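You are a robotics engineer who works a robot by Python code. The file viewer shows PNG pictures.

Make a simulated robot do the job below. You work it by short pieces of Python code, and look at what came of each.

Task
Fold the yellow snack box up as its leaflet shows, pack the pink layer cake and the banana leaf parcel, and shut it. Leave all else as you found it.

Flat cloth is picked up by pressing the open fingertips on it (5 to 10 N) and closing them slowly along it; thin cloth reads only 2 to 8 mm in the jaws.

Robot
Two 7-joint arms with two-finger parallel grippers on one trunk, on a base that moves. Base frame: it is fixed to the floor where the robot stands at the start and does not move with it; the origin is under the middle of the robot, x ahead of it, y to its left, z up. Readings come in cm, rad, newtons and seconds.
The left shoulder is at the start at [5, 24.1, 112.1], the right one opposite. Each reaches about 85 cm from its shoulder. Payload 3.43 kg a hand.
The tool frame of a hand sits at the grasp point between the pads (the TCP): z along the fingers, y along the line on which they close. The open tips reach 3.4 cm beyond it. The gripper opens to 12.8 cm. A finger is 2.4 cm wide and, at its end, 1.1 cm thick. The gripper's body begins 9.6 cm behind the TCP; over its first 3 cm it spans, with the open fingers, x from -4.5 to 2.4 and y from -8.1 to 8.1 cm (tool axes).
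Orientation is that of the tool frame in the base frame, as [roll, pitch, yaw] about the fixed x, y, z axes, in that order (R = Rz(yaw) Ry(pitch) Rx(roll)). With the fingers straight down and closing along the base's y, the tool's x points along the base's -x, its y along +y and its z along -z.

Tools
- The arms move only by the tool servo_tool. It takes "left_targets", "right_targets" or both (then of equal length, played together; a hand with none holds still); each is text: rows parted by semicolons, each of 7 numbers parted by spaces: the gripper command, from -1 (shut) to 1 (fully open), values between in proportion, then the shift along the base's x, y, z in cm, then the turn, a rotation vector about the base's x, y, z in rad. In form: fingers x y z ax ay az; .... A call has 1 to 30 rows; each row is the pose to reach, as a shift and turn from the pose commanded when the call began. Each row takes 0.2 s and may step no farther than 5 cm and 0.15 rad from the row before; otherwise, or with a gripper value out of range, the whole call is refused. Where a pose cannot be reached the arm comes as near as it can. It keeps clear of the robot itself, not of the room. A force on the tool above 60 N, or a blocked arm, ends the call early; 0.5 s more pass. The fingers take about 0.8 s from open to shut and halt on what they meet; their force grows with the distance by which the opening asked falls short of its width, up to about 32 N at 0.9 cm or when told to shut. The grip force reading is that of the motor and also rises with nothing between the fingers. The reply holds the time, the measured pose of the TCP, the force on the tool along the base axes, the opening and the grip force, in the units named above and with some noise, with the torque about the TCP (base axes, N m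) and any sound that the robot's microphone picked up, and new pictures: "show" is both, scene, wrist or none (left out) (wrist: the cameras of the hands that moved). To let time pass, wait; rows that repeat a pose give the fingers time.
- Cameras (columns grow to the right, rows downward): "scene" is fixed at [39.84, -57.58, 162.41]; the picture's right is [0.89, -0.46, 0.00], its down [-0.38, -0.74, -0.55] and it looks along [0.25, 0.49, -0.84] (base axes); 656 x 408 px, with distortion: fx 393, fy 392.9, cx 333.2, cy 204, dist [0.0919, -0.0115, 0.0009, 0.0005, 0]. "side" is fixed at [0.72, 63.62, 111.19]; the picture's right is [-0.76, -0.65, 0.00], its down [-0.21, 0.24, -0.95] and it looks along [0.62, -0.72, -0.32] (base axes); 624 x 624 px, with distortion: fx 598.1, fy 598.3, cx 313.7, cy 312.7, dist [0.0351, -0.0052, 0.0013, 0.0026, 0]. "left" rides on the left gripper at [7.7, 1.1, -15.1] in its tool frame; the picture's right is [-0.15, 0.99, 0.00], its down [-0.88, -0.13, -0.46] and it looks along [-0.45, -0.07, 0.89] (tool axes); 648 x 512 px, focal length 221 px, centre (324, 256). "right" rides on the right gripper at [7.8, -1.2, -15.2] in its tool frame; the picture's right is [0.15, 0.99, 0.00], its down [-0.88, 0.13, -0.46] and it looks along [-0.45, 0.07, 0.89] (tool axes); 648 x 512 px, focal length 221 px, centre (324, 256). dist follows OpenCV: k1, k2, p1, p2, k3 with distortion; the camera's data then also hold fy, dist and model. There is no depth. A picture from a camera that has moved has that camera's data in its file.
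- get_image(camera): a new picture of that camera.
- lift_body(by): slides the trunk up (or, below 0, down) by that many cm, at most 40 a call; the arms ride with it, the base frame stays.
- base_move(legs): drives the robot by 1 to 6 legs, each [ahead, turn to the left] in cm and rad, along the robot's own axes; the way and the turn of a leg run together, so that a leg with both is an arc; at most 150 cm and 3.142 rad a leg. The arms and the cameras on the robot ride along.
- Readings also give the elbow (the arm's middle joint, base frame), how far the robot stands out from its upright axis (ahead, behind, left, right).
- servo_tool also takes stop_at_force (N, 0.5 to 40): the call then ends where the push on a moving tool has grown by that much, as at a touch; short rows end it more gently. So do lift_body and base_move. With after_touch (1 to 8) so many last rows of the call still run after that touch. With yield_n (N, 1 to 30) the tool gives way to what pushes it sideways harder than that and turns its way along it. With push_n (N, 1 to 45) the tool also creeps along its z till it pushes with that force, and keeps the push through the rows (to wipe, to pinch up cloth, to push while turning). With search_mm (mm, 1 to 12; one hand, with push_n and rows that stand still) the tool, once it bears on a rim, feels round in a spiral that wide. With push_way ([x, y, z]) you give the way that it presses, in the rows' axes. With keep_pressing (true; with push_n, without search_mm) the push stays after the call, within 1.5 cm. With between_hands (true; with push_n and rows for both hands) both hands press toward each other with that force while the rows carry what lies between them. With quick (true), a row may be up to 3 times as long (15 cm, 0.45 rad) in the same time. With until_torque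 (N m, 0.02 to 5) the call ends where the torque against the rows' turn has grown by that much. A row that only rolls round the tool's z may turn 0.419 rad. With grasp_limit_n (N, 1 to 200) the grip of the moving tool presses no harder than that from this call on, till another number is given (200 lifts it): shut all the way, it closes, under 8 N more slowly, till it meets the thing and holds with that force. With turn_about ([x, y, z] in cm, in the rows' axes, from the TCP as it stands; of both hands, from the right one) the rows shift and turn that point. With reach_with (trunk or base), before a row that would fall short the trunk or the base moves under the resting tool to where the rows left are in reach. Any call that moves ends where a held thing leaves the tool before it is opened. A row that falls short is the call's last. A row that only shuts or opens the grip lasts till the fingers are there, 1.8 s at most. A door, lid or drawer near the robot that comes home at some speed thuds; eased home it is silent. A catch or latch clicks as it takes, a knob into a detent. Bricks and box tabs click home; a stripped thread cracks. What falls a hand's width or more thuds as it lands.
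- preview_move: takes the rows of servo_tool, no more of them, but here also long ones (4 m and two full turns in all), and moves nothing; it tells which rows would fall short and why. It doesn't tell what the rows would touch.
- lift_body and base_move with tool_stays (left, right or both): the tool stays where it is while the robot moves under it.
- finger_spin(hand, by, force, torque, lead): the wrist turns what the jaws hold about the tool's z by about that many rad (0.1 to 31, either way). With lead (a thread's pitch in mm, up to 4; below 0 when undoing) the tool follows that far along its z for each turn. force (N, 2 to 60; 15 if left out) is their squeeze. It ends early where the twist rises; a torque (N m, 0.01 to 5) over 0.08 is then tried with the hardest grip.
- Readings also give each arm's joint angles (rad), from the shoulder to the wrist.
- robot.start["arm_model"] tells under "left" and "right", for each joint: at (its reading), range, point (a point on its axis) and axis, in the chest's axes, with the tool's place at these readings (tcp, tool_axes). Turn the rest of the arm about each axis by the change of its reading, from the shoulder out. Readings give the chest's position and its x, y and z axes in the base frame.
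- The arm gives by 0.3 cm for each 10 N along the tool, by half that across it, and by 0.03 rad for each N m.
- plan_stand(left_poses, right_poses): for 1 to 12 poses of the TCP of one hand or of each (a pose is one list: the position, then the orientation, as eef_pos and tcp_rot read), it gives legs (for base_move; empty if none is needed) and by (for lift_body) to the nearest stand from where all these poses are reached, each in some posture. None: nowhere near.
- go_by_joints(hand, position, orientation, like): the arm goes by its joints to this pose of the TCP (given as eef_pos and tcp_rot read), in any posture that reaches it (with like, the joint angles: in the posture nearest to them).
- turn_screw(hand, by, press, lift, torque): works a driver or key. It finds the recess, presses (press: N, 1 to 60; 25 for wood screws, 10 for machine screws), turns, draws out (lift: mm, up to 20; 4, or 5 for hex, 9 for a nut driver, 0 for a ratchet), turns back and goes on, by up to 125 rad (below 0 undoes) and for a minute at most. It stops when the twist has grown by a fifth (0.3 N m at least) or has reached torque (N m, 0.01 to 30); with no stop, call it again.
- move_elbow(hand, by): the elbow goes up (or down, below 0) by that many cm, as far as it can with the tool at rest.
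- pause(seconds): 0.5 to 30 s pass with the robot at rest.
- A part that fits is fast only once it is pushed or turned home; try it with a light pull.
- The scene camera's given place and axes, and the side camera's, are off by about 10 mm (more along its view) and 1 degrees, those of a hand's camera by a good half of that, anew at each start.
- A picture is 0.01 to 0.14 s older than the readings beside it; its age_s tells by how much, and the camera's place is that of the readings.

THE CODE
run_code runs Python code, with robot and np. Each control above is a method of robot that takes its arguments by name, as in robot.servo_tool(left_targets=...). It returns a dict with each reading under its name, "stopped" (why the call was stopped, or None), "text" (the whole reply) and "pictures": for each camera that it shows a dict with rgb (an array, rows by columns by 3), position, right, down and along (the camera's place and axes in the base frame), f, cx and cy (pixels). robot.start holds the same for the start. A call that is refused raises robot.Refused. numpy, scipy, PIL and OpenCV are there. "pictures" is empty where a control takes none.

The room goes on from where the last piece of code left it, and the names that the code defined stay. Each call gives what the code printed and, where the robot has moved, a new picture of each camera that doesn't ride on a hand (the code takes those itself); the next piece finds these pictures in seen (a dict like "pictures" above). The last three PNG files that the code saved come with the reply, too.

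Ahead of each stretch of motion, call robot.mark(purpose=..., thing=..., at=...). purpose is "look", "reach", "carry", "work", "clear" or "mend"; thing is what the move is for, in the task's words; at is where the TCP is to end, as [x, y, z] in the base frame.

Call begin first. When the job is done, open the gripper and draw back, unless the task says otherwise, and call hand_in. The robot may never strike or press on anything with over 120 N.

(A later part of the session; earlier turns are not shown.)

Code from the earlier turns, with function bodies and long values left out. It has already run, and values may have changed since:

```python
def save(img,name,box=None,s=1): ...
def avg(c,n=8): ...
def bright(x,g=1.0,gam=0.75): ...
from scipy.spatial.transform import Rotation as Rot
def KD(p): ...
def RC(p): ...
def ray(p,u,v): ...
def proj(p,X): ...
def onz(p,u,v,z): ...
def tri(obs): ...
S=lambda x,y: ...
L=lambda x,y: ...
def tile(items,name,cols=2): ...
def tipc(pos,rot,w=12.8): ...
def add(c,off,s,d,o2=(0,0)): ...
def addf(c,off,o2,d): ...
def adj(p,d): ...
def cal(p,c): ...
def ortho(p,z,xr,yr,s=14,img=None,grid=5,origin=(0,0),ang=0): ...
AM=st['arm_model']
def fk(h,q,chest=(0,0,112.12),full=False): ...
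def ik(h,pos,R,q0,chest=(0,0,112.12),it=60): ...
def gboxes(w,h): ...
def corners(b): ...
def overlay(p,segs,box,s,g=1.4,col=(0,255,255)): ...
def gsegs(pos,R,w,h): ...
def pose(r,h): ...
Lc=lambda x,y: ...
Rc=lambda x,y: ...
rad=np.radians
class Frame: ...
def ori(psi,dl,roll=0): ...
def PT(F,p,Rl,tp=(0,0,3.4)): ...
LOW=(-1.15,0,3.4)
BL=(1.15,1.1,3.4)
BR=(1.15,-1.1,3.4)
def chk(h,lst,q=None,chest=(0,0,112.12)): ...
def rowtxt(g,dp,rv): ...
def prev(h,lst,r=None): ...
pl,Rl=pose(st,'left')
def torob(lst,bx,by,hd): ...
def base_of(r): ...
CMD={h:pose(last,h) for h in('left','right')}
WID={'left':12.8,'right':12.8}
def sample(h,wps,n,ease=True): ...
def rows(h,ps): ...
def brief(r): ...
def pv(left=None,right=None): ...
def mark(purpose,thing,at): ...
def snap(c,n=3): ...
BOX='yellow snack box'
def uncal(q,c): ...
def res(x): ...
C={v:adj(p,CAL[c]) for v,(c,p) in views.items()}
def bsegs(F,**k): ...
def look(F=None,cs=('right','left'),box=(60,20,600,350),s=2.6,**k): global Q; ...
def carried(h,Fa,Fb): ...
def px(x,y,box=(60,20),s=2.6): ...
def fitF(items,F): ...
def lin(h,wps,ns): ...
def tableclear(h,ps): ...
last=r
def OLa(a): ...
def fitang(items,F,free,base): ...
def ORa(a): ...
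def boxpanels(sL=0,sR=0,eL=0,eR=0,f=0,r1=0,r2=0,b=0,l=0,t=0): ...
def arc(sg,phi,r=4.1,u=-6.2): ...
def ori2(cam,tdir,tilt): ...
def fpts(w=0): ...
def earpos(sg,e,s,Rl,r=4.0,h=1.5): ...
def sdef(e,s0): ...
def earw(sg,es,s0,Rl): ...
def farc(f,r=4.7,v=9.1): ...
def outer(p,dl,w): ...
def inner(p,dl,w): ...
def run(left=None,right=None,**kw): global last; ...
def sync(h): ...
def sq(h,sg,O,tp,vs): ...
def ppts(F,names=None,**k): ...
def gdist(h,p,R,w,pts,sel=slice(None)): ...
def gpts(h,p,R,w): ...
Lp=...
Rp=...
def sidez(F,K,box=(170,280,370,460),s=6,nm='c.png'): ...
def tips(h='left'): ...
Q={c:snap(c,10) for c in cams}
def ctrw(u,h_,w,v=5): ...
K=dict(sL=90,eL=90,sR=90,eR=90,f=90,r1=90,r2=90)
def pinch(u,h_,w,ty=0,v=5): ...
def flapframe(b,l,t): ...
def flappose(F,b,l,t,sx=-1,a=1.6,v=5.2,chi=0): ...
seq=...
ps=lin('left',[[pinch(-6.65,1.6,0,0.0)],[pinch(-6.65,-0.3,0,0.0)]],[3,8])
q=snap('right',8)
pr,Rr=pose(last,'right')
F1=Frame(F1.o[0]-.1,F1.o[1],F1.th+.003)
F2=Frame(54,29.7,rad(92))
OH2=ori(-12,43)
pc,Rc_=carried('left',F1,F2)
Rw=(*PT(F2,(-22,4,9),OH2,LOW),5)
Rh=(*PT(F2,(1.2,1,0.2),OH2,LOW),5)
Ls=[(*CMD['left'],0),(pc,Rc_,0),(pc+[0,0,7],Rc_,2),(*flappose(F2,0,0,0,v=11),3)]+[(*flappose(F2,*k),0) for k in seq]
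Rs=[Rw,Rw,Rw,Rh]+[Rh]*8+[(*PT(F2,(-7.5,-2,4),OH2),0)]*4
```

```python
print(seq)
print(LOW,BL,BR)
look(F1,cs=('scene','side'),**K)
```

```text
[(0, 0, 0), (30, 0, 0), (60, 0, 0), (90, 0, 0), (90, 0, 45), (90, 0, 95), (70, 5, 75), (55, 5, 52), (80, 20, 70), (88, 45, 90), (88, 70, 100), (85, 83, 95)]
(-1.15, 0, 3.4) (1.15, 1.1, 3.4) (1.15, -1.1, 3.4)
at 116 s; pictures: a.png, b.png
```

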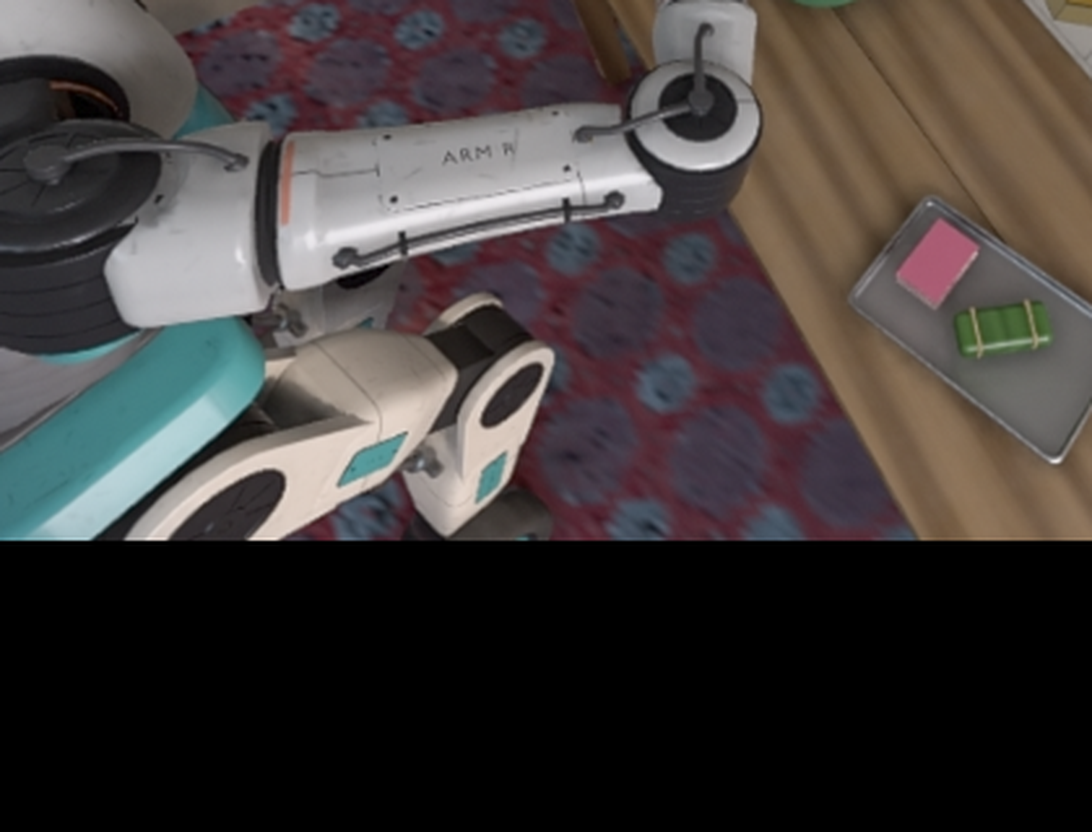

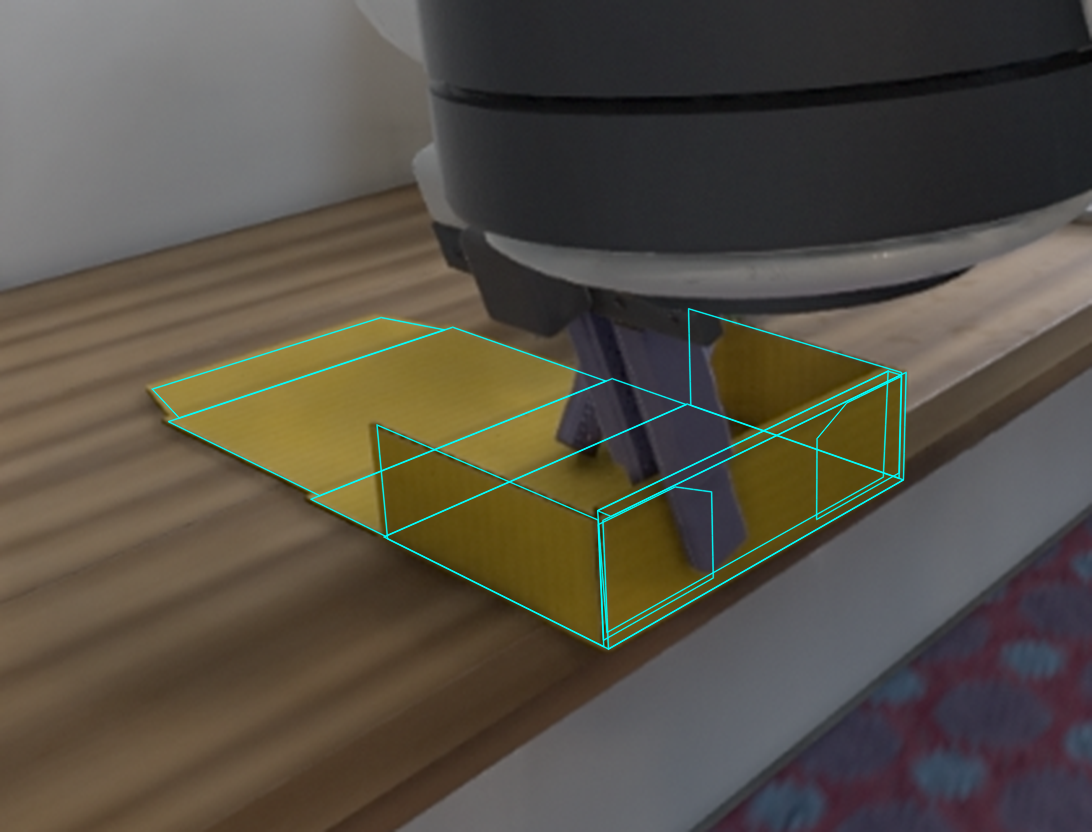

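```python
import PIL.Image as I
for c,n in(('scene','a'),('side','b')):
    im=Q[c]['rgb']; I.fromarray(np.clip(im,0,255).astype('uint8')).resize((im.shape[1]*2,im.shape[0]*2),I.LANCZOS).save(n+'.png')
im=np.hstack([Q['left']['rgb'],Q['right']['rgb']]); I.fromarray(np.clip(im,0,255).astype('uint8')).save('c.png')
print(last['text'])
print(AM['left']['range'],AM['right']['range'])
import os; print(os.listdir('.'))
```

```text
time: 116.0
left_eef_pos: [39.67, 24.97, 85.21]
left_tcp_rot: [3.14, -0.319, -1.549]
left_wrist_force: [-1.3, 1.4, 1.4]
left_moment: [-0.18, -0.03, 0.03]
left_gripper_width: 0.9
left_gripper_force: 9.9
left_joint angles: [1.501, 0.532, -1.597, 1.574, -1.368, 1.325, -0.967]
left_elbow: [14.23, 48.28, 109.47]
right_eef_pos: [50.66, 17.3, 83.78]
right_tcp_rot: [3.13, -0.649, 1.832]
right_wrist_force: [0.3, -1.6, 17.4]
right_still pressing with: 16
right_moment: [0.1, 0.17, 0.05]
right_gripper_width: 2.41
right_gripper_force: 0.0
right_joint angles: [1.229, 0.621, -1.356, 1.515, -1.482, 1.019, -0.648]
right_elbow: [43.85, -24.49, 103.25]
left joints allow a turn about the tool's z of: [1.92, -4.363]
trunk travel left (down, up): [-28.8, 11.3]
robot x, y, heading: [0.23, 0.29, 0.42]
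stands out: [59.0, 28.0, 44.3, 47.4]
chest position: [-0.16, -0.01, 111.57]
chest axes: [[0.9124, 0.4093, 0.0018], [-0.4093, 0.9124, -0.0001], [-0.0017, -0.0006, 1.0]]
heard: click, click
stopped in row 10 (left hand): the force on the tool changed by as much as was asked; the commanded pose now lies on the row's line, as far along as the tool got
[[-1.15192, 2.96706], [-0.40143, 2.56563], [-2.56563, 2.56563], [0.03491, 2.51327], [-2.86234, 2.86234], [-2.00713, 2.00713], [-3.00197, 3.00197]] [[-1.15192, 2.96706], [-0.40143, 2.56563], [-2.56563, 2.56563], [0.03491, 2.51327], [-2.86234, 2.86234], [-2.00713, 2.00713], [-3.00197, 3.00197]]
['leaf2.png', 'now.json', '.link', 'r.png', 'leaf.png', '.new', 'a.png', '.mark', 'c.png', 'blank.png', '.shown', 'l.png', 'z.png', 'printed.txt', 'pics', 'b.png']
at 116 s; pictures: a.png, b.png, c.png
```

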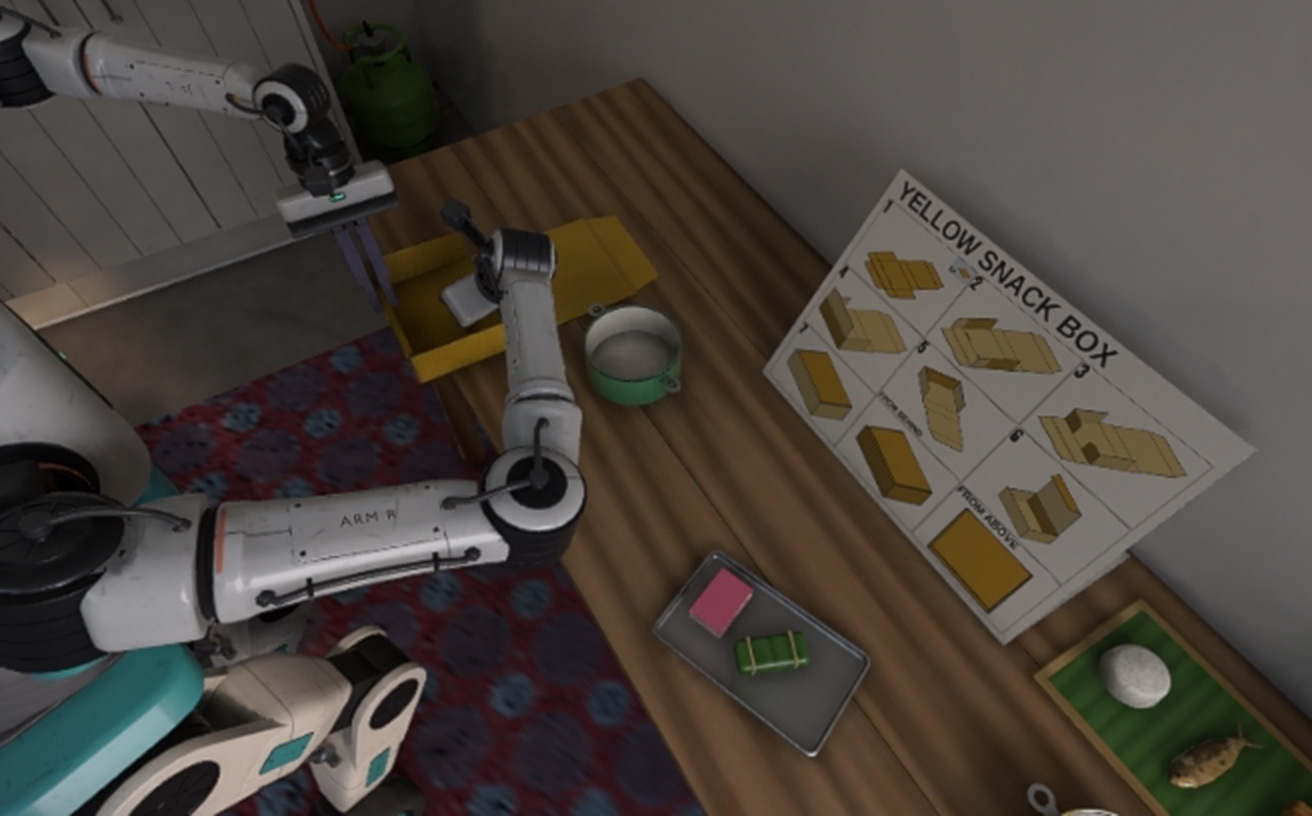

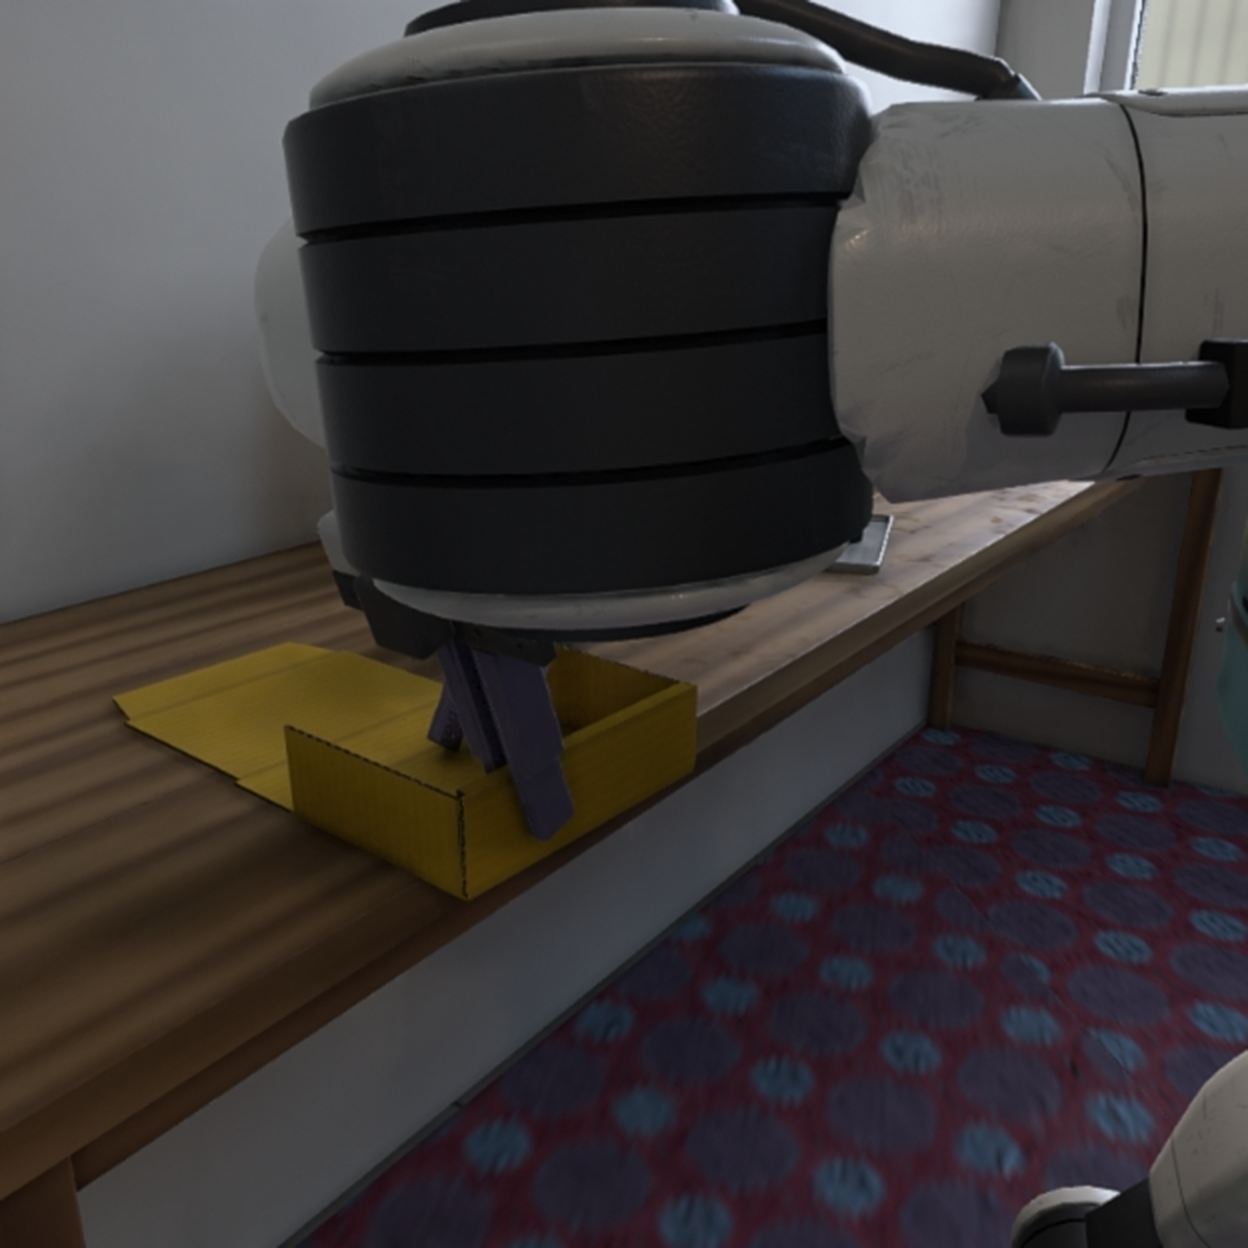

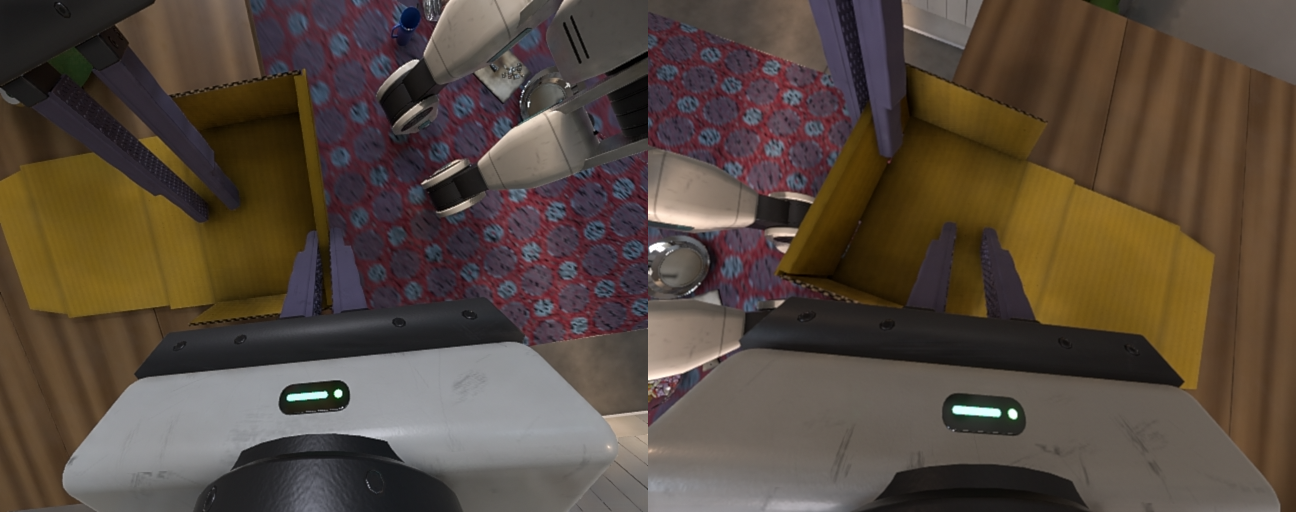

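```python
I.open('leaf2.png').save('a.png'); I.open('leaf.png').save('b.png')
```

```text
at 116 s; pictures: a.png, b.png
```

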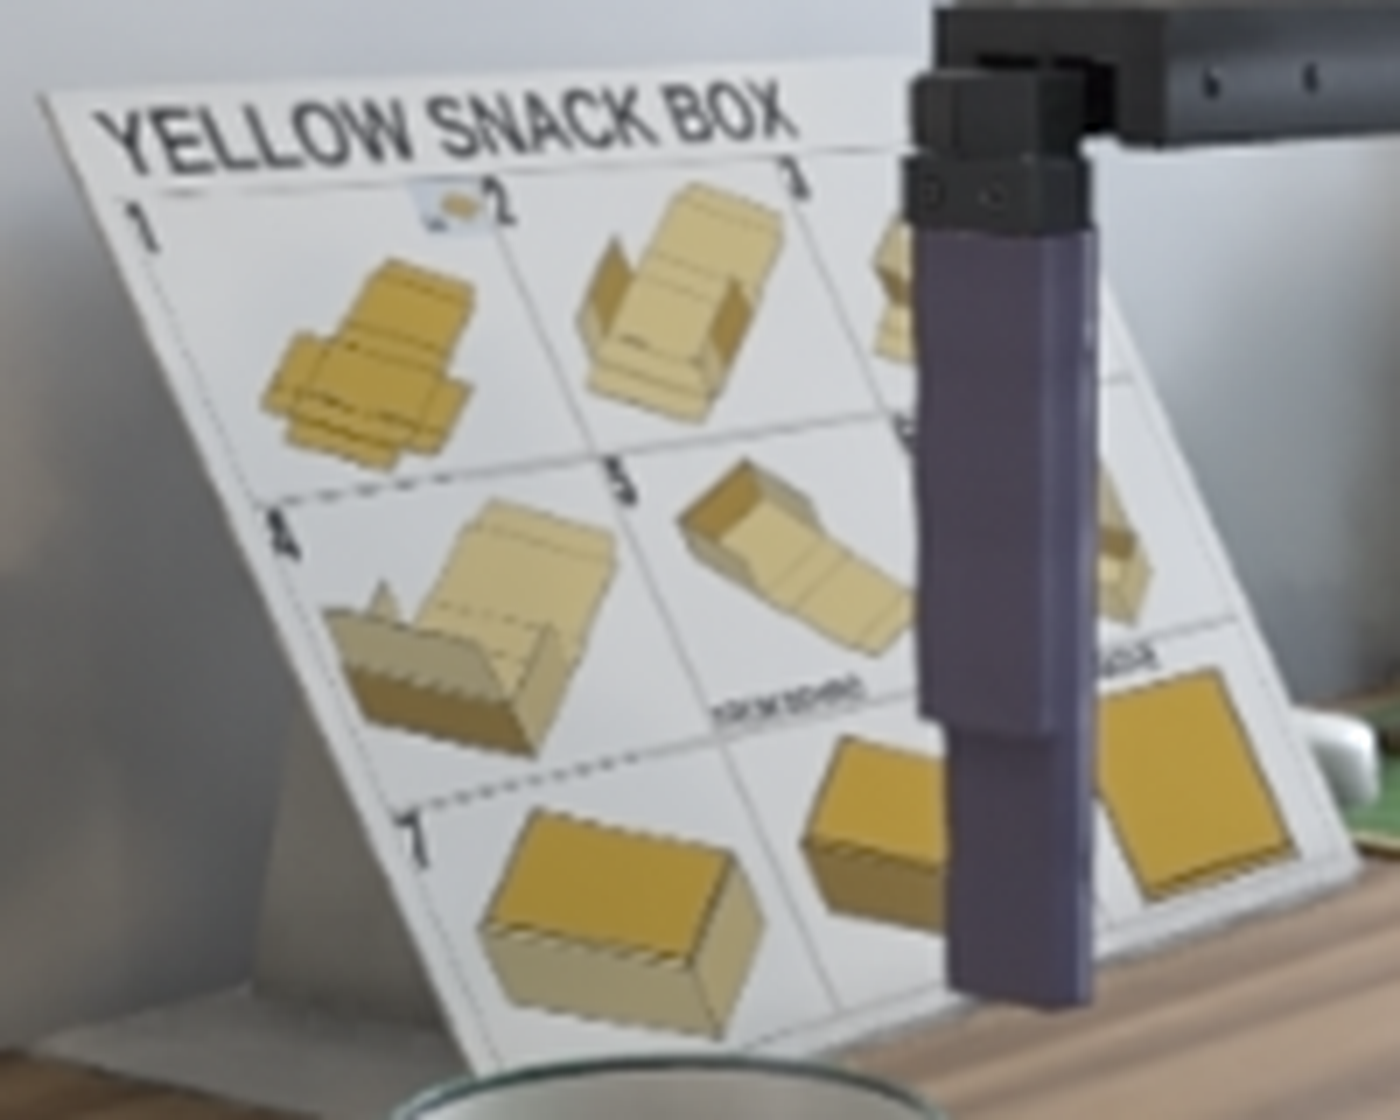

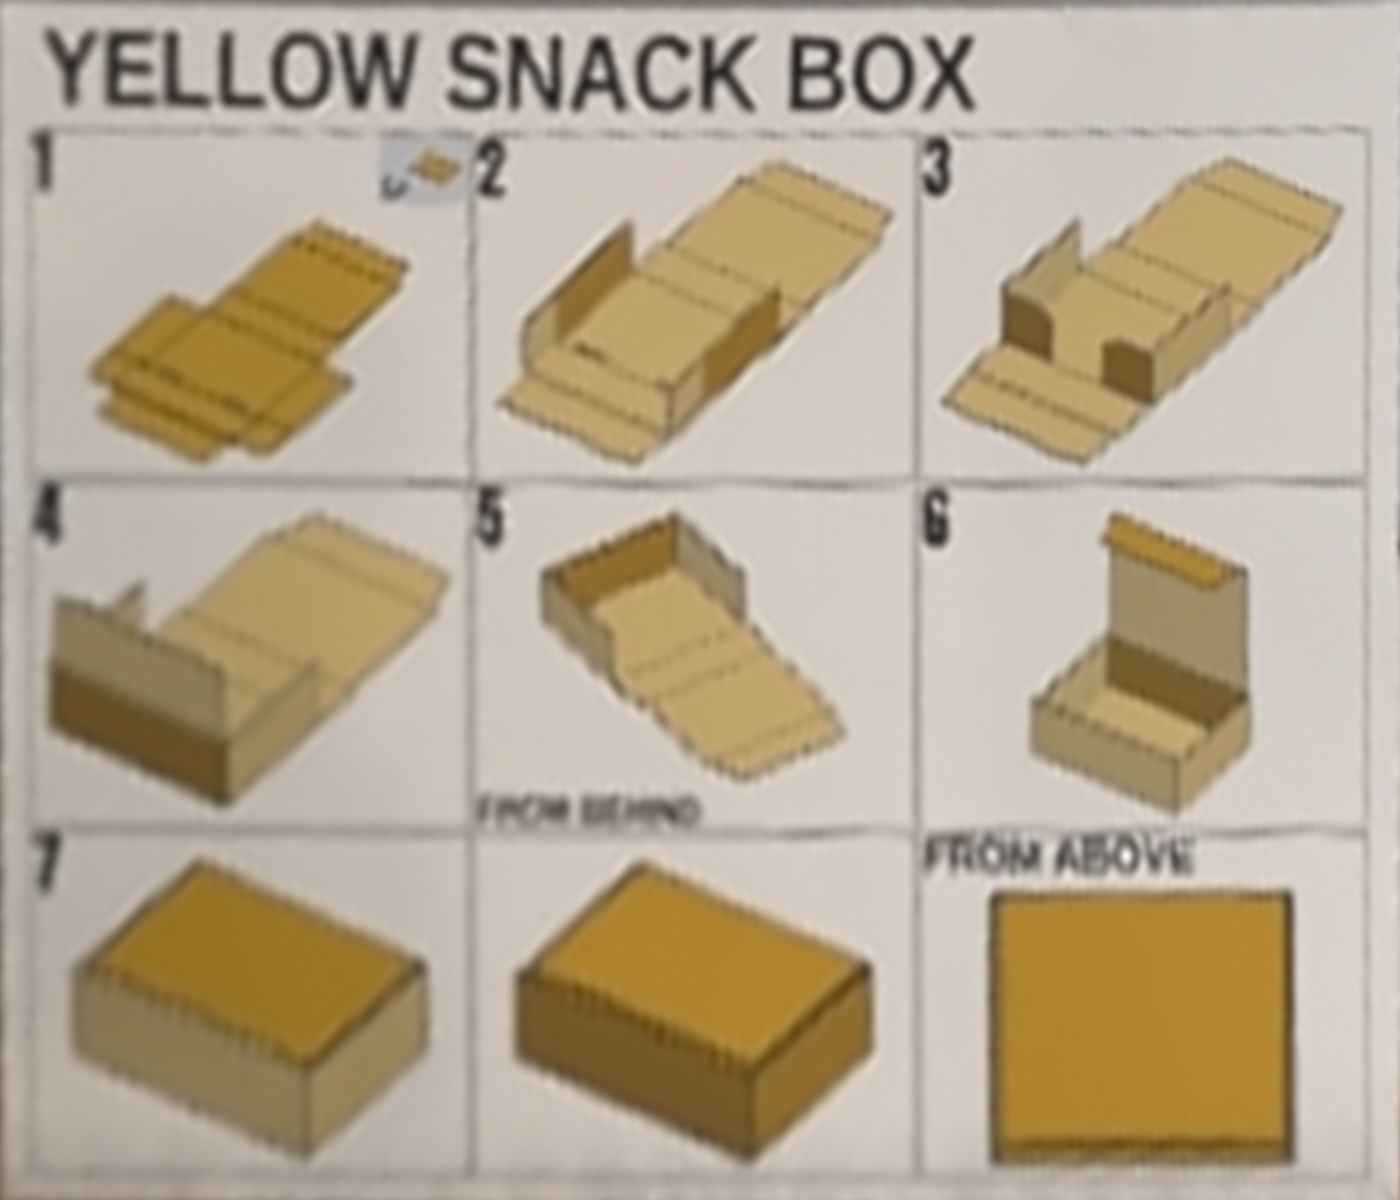

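```python
F2=Frame(54,29.7,rad(92))
pc,Rc_=carried('left',F1,F2)
seq=[(0,0,0),(15,20,5),(45,30,20),(90,25,45),(90,25,92),(88,50,95),(88,70,98),(85,83,95)]
for sx in(1,):
    ps=[(pc+[0,0,1],Rc_,0),(pc+[-3,0,7],Rc_,3),(*flappose(F2,0,0,0,sx,v=11),3),(*flappose(F2,0,0,0,sx),3)]+[(*flappose(F2,*s,sx),0) for s in seq[1:]]
    pv(left=ps)
    chk('left',torob([(str(i),(p,R)) for i,(p,R,w) in enumerate(ps)],0,0,.42),last['left_joint angles'])
```

```text
preview: left hand would fall short: row 9, 10, 11 (row 9: joint 3, 7 at its end (1 is at the shoulder); short by 1.9 cm and 0.192 rad; another posture of the arm reaches the last pose; with reach_with the robot looks for a place from which the rows are in reach)
left 0          err 0.00 0.000 [ 1.59  0.29 -1.7   1.51 -1.8   1.24  0.89] elbow [ 35.  31. 112.] wrist [ 48.   4. 109.]
left 1          err 0.00 0.000 [ 1.72  0.36 -1.68  1.66 -1.69  1.31  0.94] elbow [ 34.  33. 116.] wrist [ 45.   5. 115.]
left 2          err 0.00 0.000 [ 0.6   1.1  -1.32  1.42 -1.93 -0.68  1.56] elbow [14. 51. 99.] wrist [36. 44. 80.]
left 3          err 0.00 0.000 [ 0.8   0.96 -1.48  1.26 -1.88 -0.65  1.59] elbow [19. 48. 99.] wrist [42. 42. 80.]
left 4          err 0.00 0.000 [ 0.75  1.13 -1.23  1.64 -1.58 -0.4   0.54] elbow [ 16.  51. 102.] wrist [40. 39. 90.]
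left 5          err 0.00 0.000 [ 0.94  1.15 -1.33  2.04 -0.7  -0.54 -1.29] elbow [ 17.  52. 104.] wrist [37. 30. 98.]
left 6          err 0.00 0.000 [ 1.34  0.82 -1.87  2.21 -0.56 -1.1  -2.49] elbow [ 27.  45. 106.] wrist [32. 17. 98.]
left 7          err 0.00 0.000 [ 1.75  0.6  -2.39  2.18 -0.53 -1.32 -2.92] elbow [ 31.  41. 115.] wrist [32. 17. 96.]
left 8          err 3.57 0.144 [ 1.84  0.19 -2.57  2.12 -0.37 -1.59 -3.  ] elbow [ 35.  29. 119.] wrist [30. 12. 94.]
left 9          err 10.92 0.440 [ 1.87 -0.14 -2.57  2.07 -0.17 -1.72 -3.  ] elbow [ 35.  19. 119.] wrist [27.  6. 93.]
left 10         err 13.25 0.537 [ 1.84 -0.24 -2.57  2.04 -0.1  -1.75 -3.  ] elbow [ 34.  16. 119.] wrist [26.  4. 92.]
at 116 s; pictures: scene, side
```

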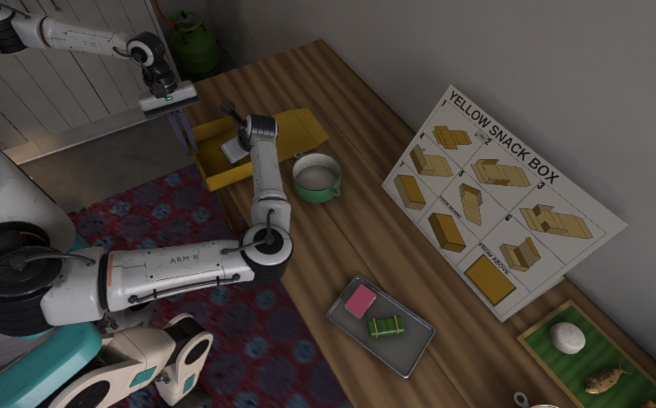

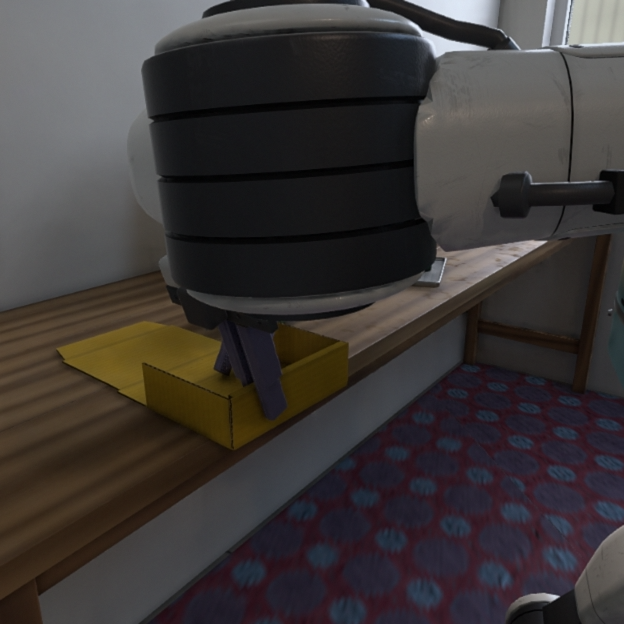

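```python
print([np.round(onz(Q['scene'],p,0),0) for p in[(20,164),(140,122),(195,75)]])
print(OH2.round(2), Rw[0], Rh[0])
def es(t): return 0.5*t+0.5*(3*t*t-2*t**3)
pl,Rl_=CMD['left']; dth=F2.th-F1.th
Lp=[(pl,Rl_,0)]*3; Fs=[F1]*3
for i in range(1,16):
    s=es(i/15); z=0.7*min(1,i/2,(15-i)/2)
    p=pl+(pc-pl)*s+[0,0,z]; Rz=Rot.from_euler('z',dth*s).as_matrix(); Lp.append((p,Rz@Rl_,0))
    o=p+Rz@(F1.o-pl); Fs.append(Frame(o[0],o[1],F1.th+dth*s))
Rp=sample('right',[(*PT(F1,(4.3,-4.5,6.5),ori(98,51),LOW),3.5),(*Rw,5)],9)
Rp=Rp+[Rp[-1]]*9
pot=np.array([[66+6.1*np.cos(a),.9+6.1*np.sin(a),85.5] for a in np.linspace(0,6.28,40)]+[[64.1,8.9,84.5],[68,-7,84.5]])
for (a,b,Fi) in zip(Lp,Rp,Fs):
    bp=ppts(Fi,**K)
    print(gdist('right',*b,bp).min(),gdist('right',*b,gpts('left',*a)).min(),gdist('right',*b,pot).min(),np.linalg.norm(bp[:,None,:2]-pot[None,:,:2],axis=2).min().round(1))
pv(Lp,Rp)
```

```text
Traceback (most recent call last):
  File "code62", line 1, in <module>
    print([np.round(onz(Q['scene'],p,0),0) for p in[(20,164),(140,122),(195,75)]])
                    ~~~^^^^^^^^^^^^^^^^
TypeError: onz() missing 1 required positional argument: 'z'
at 116 s; pictures: none, as the robot has not moved
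```

```python
print([np.round(onz(Q['scene'],*p,0),0) for p in[(20,164),(140,122),(195,75)]])
print(OH2.round(2), Rw[0], Rh[0])
def es(t): return 0.5*t+0.5*(3*t*t-2*t**3)
pl,Rl_=CMD['left']; dth=F2.th-F1.th
Lp=[(pl,Rl_,0)]*3; Fs=[F1]*3
for i in range(1,16):
    s=es(i/15); z=0.7*min(1,i/2,(15-i)/2)
    p=pl+(pc-pl)*s+[0,0,z]; Rz=Rot.from_euler('z',dth*s).as_matrix(); Lp.append((p,Rz@Rl_,0))
    o=p+Rz@(F1.o-pl); Fs.append(Frame(o[0],o[1],F1.th+dth*s))
Rp=sample('right',[(*PT(F1,(4.3,-4.5,6.5),ori(98,51),LOW),3.5),(*Rw,5)],9)
Rp=Rp+[Rp[-1]]*9
pot=np.array([[66+6.1*np.cos(a),.9+6.1*np.sin(a),85.5] for a in np.linspace(0,6.28,40)]+[[64.1,8.9,84.5],[68,-7,84.5]])
for (a,b,Fi) in zip(Lp,Rp,Fs):
    bp=ppts(Fi,**K)
    print(gdist('right',*b,bp).min(),gdist('right',*b,gpts('left',*a)).min(),gdist('right',*b,pot).min(),np.linalg.norm(bp[:,None,:2]-pot[None,:,:2],axis=2).min().round(1))
pv(Lp,Rp)
```

```text
[array([-39., 136.,   0.]), array([ 20., 142.,   0.]), array([ 60., 169.,   0.])]
[[ 0.67 -0.21  0.72]
 [-0.14 -0.98 -0.15]
 [ 0.73  0.   -0.68]] [50.475  5.897 92.26 ] [52.663 29.188 83.46 ]
1.0 7.7 5.7 2.9
3.3 8.3 7.1 2.9
4.1 8.8 8.6 2.9
3.7 9.5 9.4 4.3
2.8 10.3 9.9 5.8
3.0 11.5 10.0 7.1
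3.5 12.9 9.4 8.6
4.5 13.8 8.5 9.7
6.5 14.2 7.9 10.4
7.2 13.6 7.9 10.6
8.2 12.8 7.9 10.2
9.7 11.3 7.9 9.7
11.3 9.9 7.9 9.8
12.8 8.7 7.9 10.5
13.9 7.9 7.9 11.5
14.2 7.4 7.9 12.6
14.2 6.8 7.9 13.6
14.0 6.3 7.9 14.3
preview: every row is in reach
at 116 s; pictures: scene, side
```

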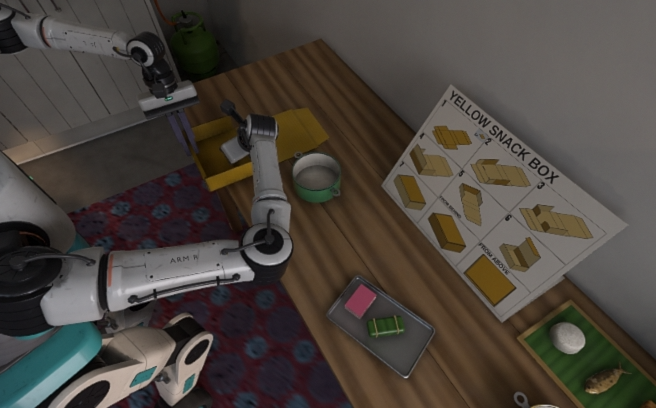

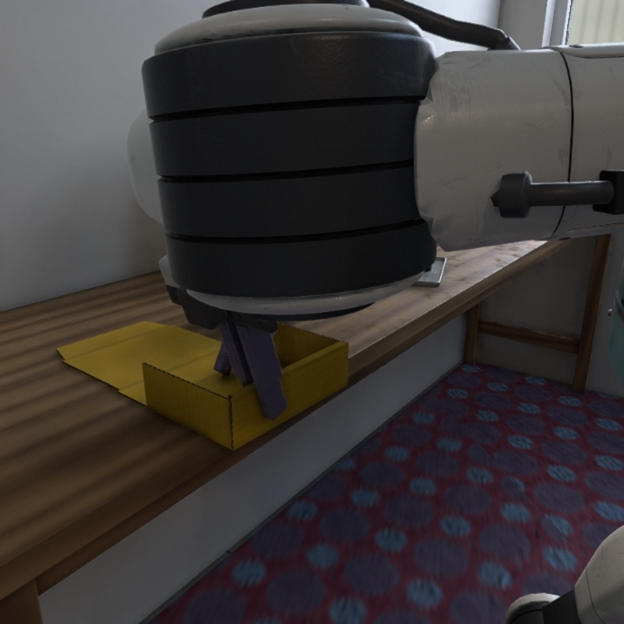

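```python
mark('carry',BOX,pc)
run(Lp,Rp,grasp_limit_n=20)
look(F2,**K); sidez(F2,K,(0,250,400,520),3)
```

```text
left off by [ 0.08 -0.2   0.14] 0.001 q [1.585, 0.279, -1.716, 1.497, -1.794, 1.22, 0.888]
right off by [-0.04 -0.14 -0.48] 0.02 q [1.199, 1.15, -1.251, 2.068, -1.618, 0.824, -0.122]
time: 120.1
left_eef_pos: [49.34, 22.85, 85.35]
left_tcp_rot: [3.14, -0.32, 0.036]
left_wrist_force: [0.8, -0.1, 3.6]
left_moment: [0.05, 0.18, -0.06]
left_gripper_width: 0.87
left_gripper_force: 18.5
right_eef_pos: [50.43, 5.76, 91.78]
right_tcp_rot: [-3.131, -0.803, 1.395]
right_wrist_force: [0.4, 0.3, -0.1]
right_moment: [-0.01, 0.0, -0.03]
right_gripper_width: 5.1
right_gripper_force: 0.1
left joints allow a turn about the tool's z of: [3.84, -2.618]
right joints allow a turn about the tool's z of: [3.142, -2.793]
at 120 s; pictures: scene, side, a.png, b.png, c.png
```

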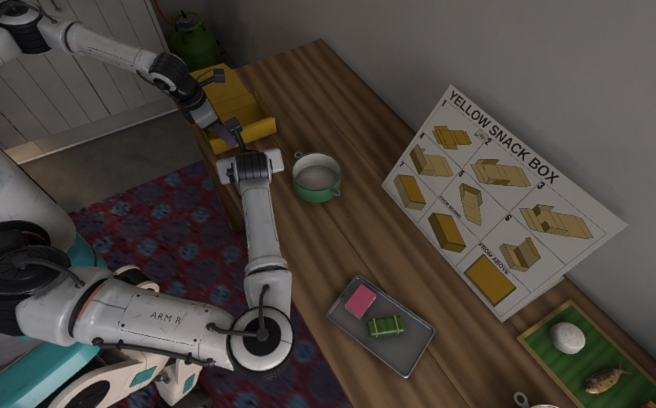

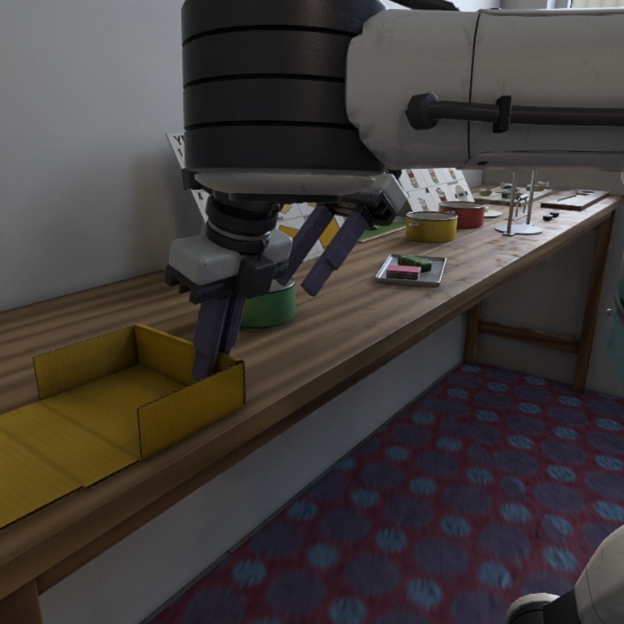

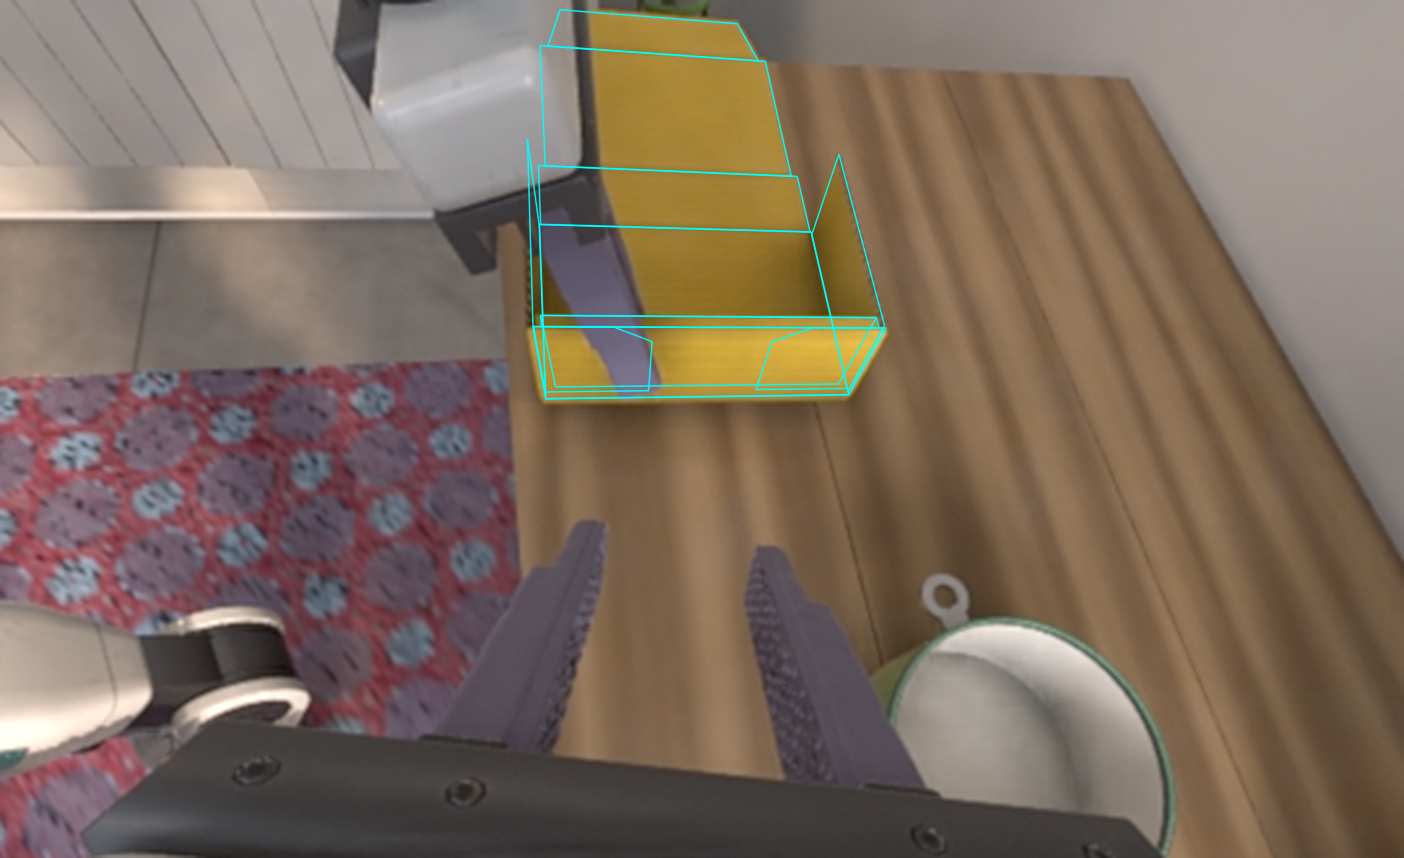

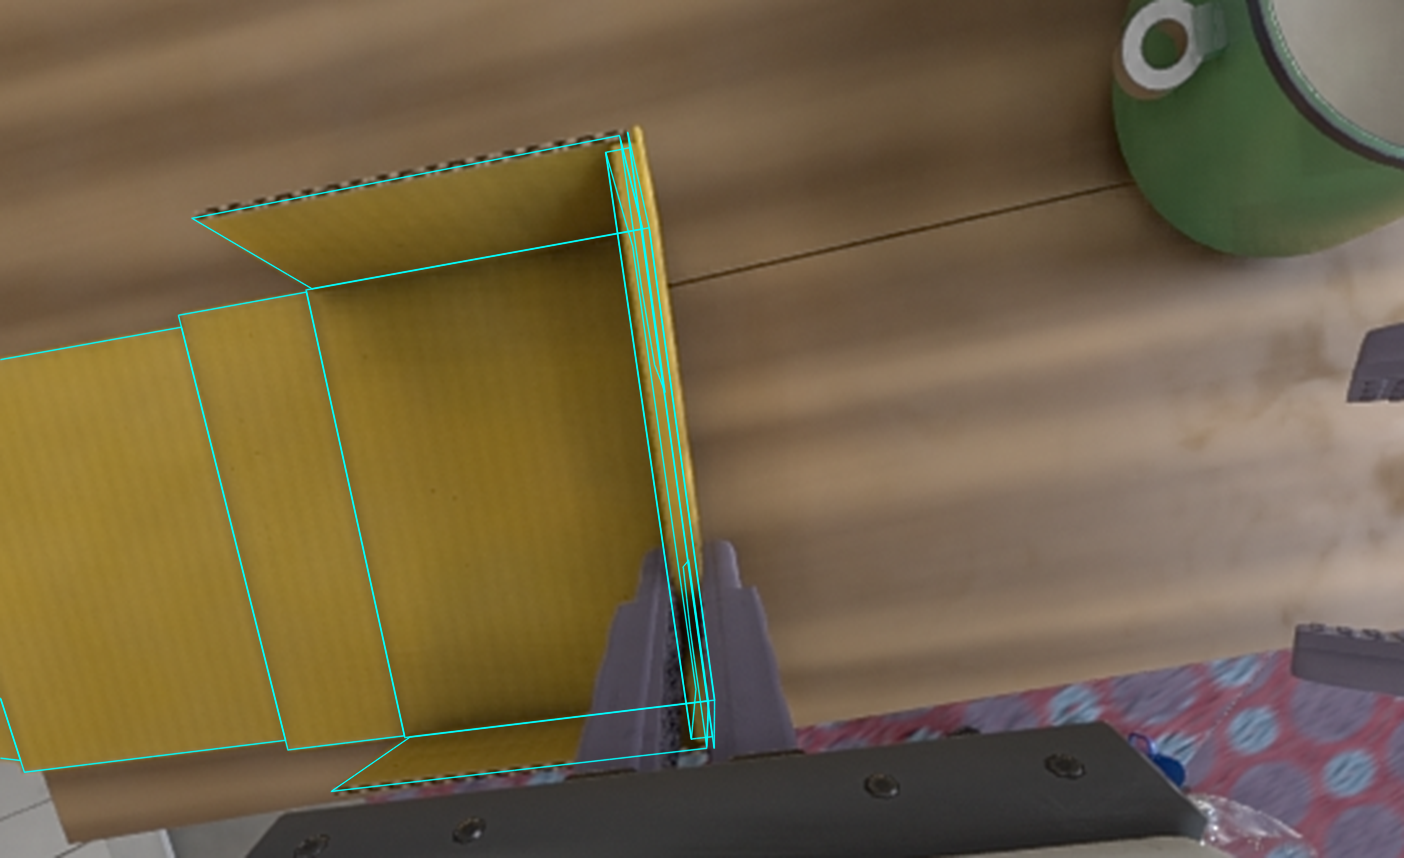

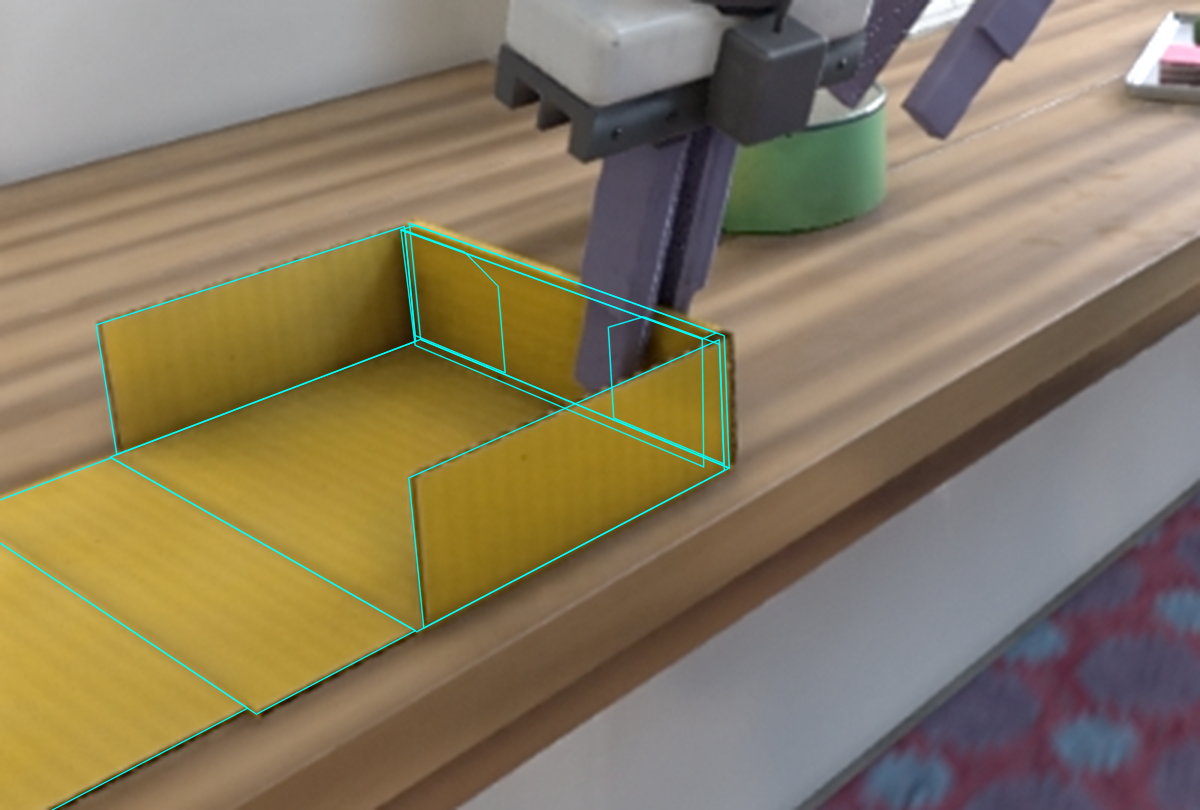

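```python
F2=Frame(54.03,29.56,rad(92))
print('table end',[np.round(F2.l(onz(Q['left'],*px(*p),80)),2) for p in[(45,772),(67,843)]],np.round(F2.l(onz(Q['right'],*px(775,62),80)),2))
pl,Rl_=CMD['left']
A6,V6=2.3,4.0
pg=flappose(F2,0,0,0,1,A6,10.5)
from scipy.spatial.transform import Slerp
def slerp(Ra,Rb,t): return Slerp([0,1],Rot.from_matrix(np.array([Ra,Rb])))(t).as_matrix()
Lp=[(pl,Rl_,3)]*2
WID['left']=3
Lp+=sample('left',[(pl+[-1.6,0,5.2],slerp(Rl_,pg[1],.01),3),(np.array([40,38,91.]),slerp(Rl_,pg[1],.35),3.5),(np.array([36.5,52,84.]),slerp(Rl_,pg[1],.8),4),(*pg,4)],20)
WID['left']=0
Rh=PT(F2,(0.8,0.5,0.2),OH2,LOW)
Rp=[(*CMD['right'],5)]*10+sample('right',[(*PT(F2,(-6,1.5,8.5),OH2,LOW),5),(*PT(F2,(0,0.6,4),OH2,LOW),5),(Rh[0]+[0,0,.6],Rh[1],5)],12)
bp=ppts(F2,**K)
for a,b in zip(Lp,Rp): print(gdist('left',*a,bp).min(),gdist('right',*b,bp).min(),gdist('right',*b,gpts('left',*a)).min(),tableclear('left',[a]))
pv(Lp,Rp)
for s in [(60,30,30),(90,25,45),(90,25,92),(100,25,60),(110,20,40),(120,15,30),(100,20,92)]:
    a=(*flappose(F2,*s,1,A6,V6),0.2)
    print(s,gdist('right',*Rh,5,ppts(F2,['back','lid','flap'],**K,b=s[0],l=s[1],t=s[2])).min(),gdist('right',*Rh,5,gpts('left',*a)).min())
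```

```text
table end [array([24.18,  8.83, -0.1 ]), array([24.2 , 12.35, -0.1 ])] [25.24 -9.5  -0.1 ]
1.0 13.9 6.3 1.6
1.0 13.9 6.3 1.6
1.0 13.9 8.0 4.02
1.5 13.9 9.8 6.42
1.9 13.9 10.3 6.78
1.7 13.9 11.8 6.78
1.5 13.9 14.4 6.76
2.0 13.9 17.5 6.72
2.6 13.9 21.1 6.65
4.1 13.9 24.3 6.58
4.9 12.5 25.3 6.4
5.8 10.7 25.9 5.79
7.1 8.8 26.1 4.84
6.5 6.8 26.1 3.69
6.0 4.9 25.9 2.47
5.5 3.4 25.7 1.77
5.2 3.2 25.3 1.26
4.8 3.0 24.5 0.88
4.2 3.1 23.6 0.19
3.5 2.6 23.3 -0.63
3.0 1.7 23.5 -1.44
2.9 0.8 23.9 -2.13
preview: every row is in reach
(60, 30, 30) 4.2 9.9
(90, 25, 45) 1.7 2.3
(90, 25, 92) 3.7 3.5
(100, 25, 60) 1.0 1.2
(110, 20, 40) 0.0 -0.4
(120, 15, 30) -1.6 -1.3
(100, 20, 92) 2.2 2.2
at 120 s; pictures: scene, side
```

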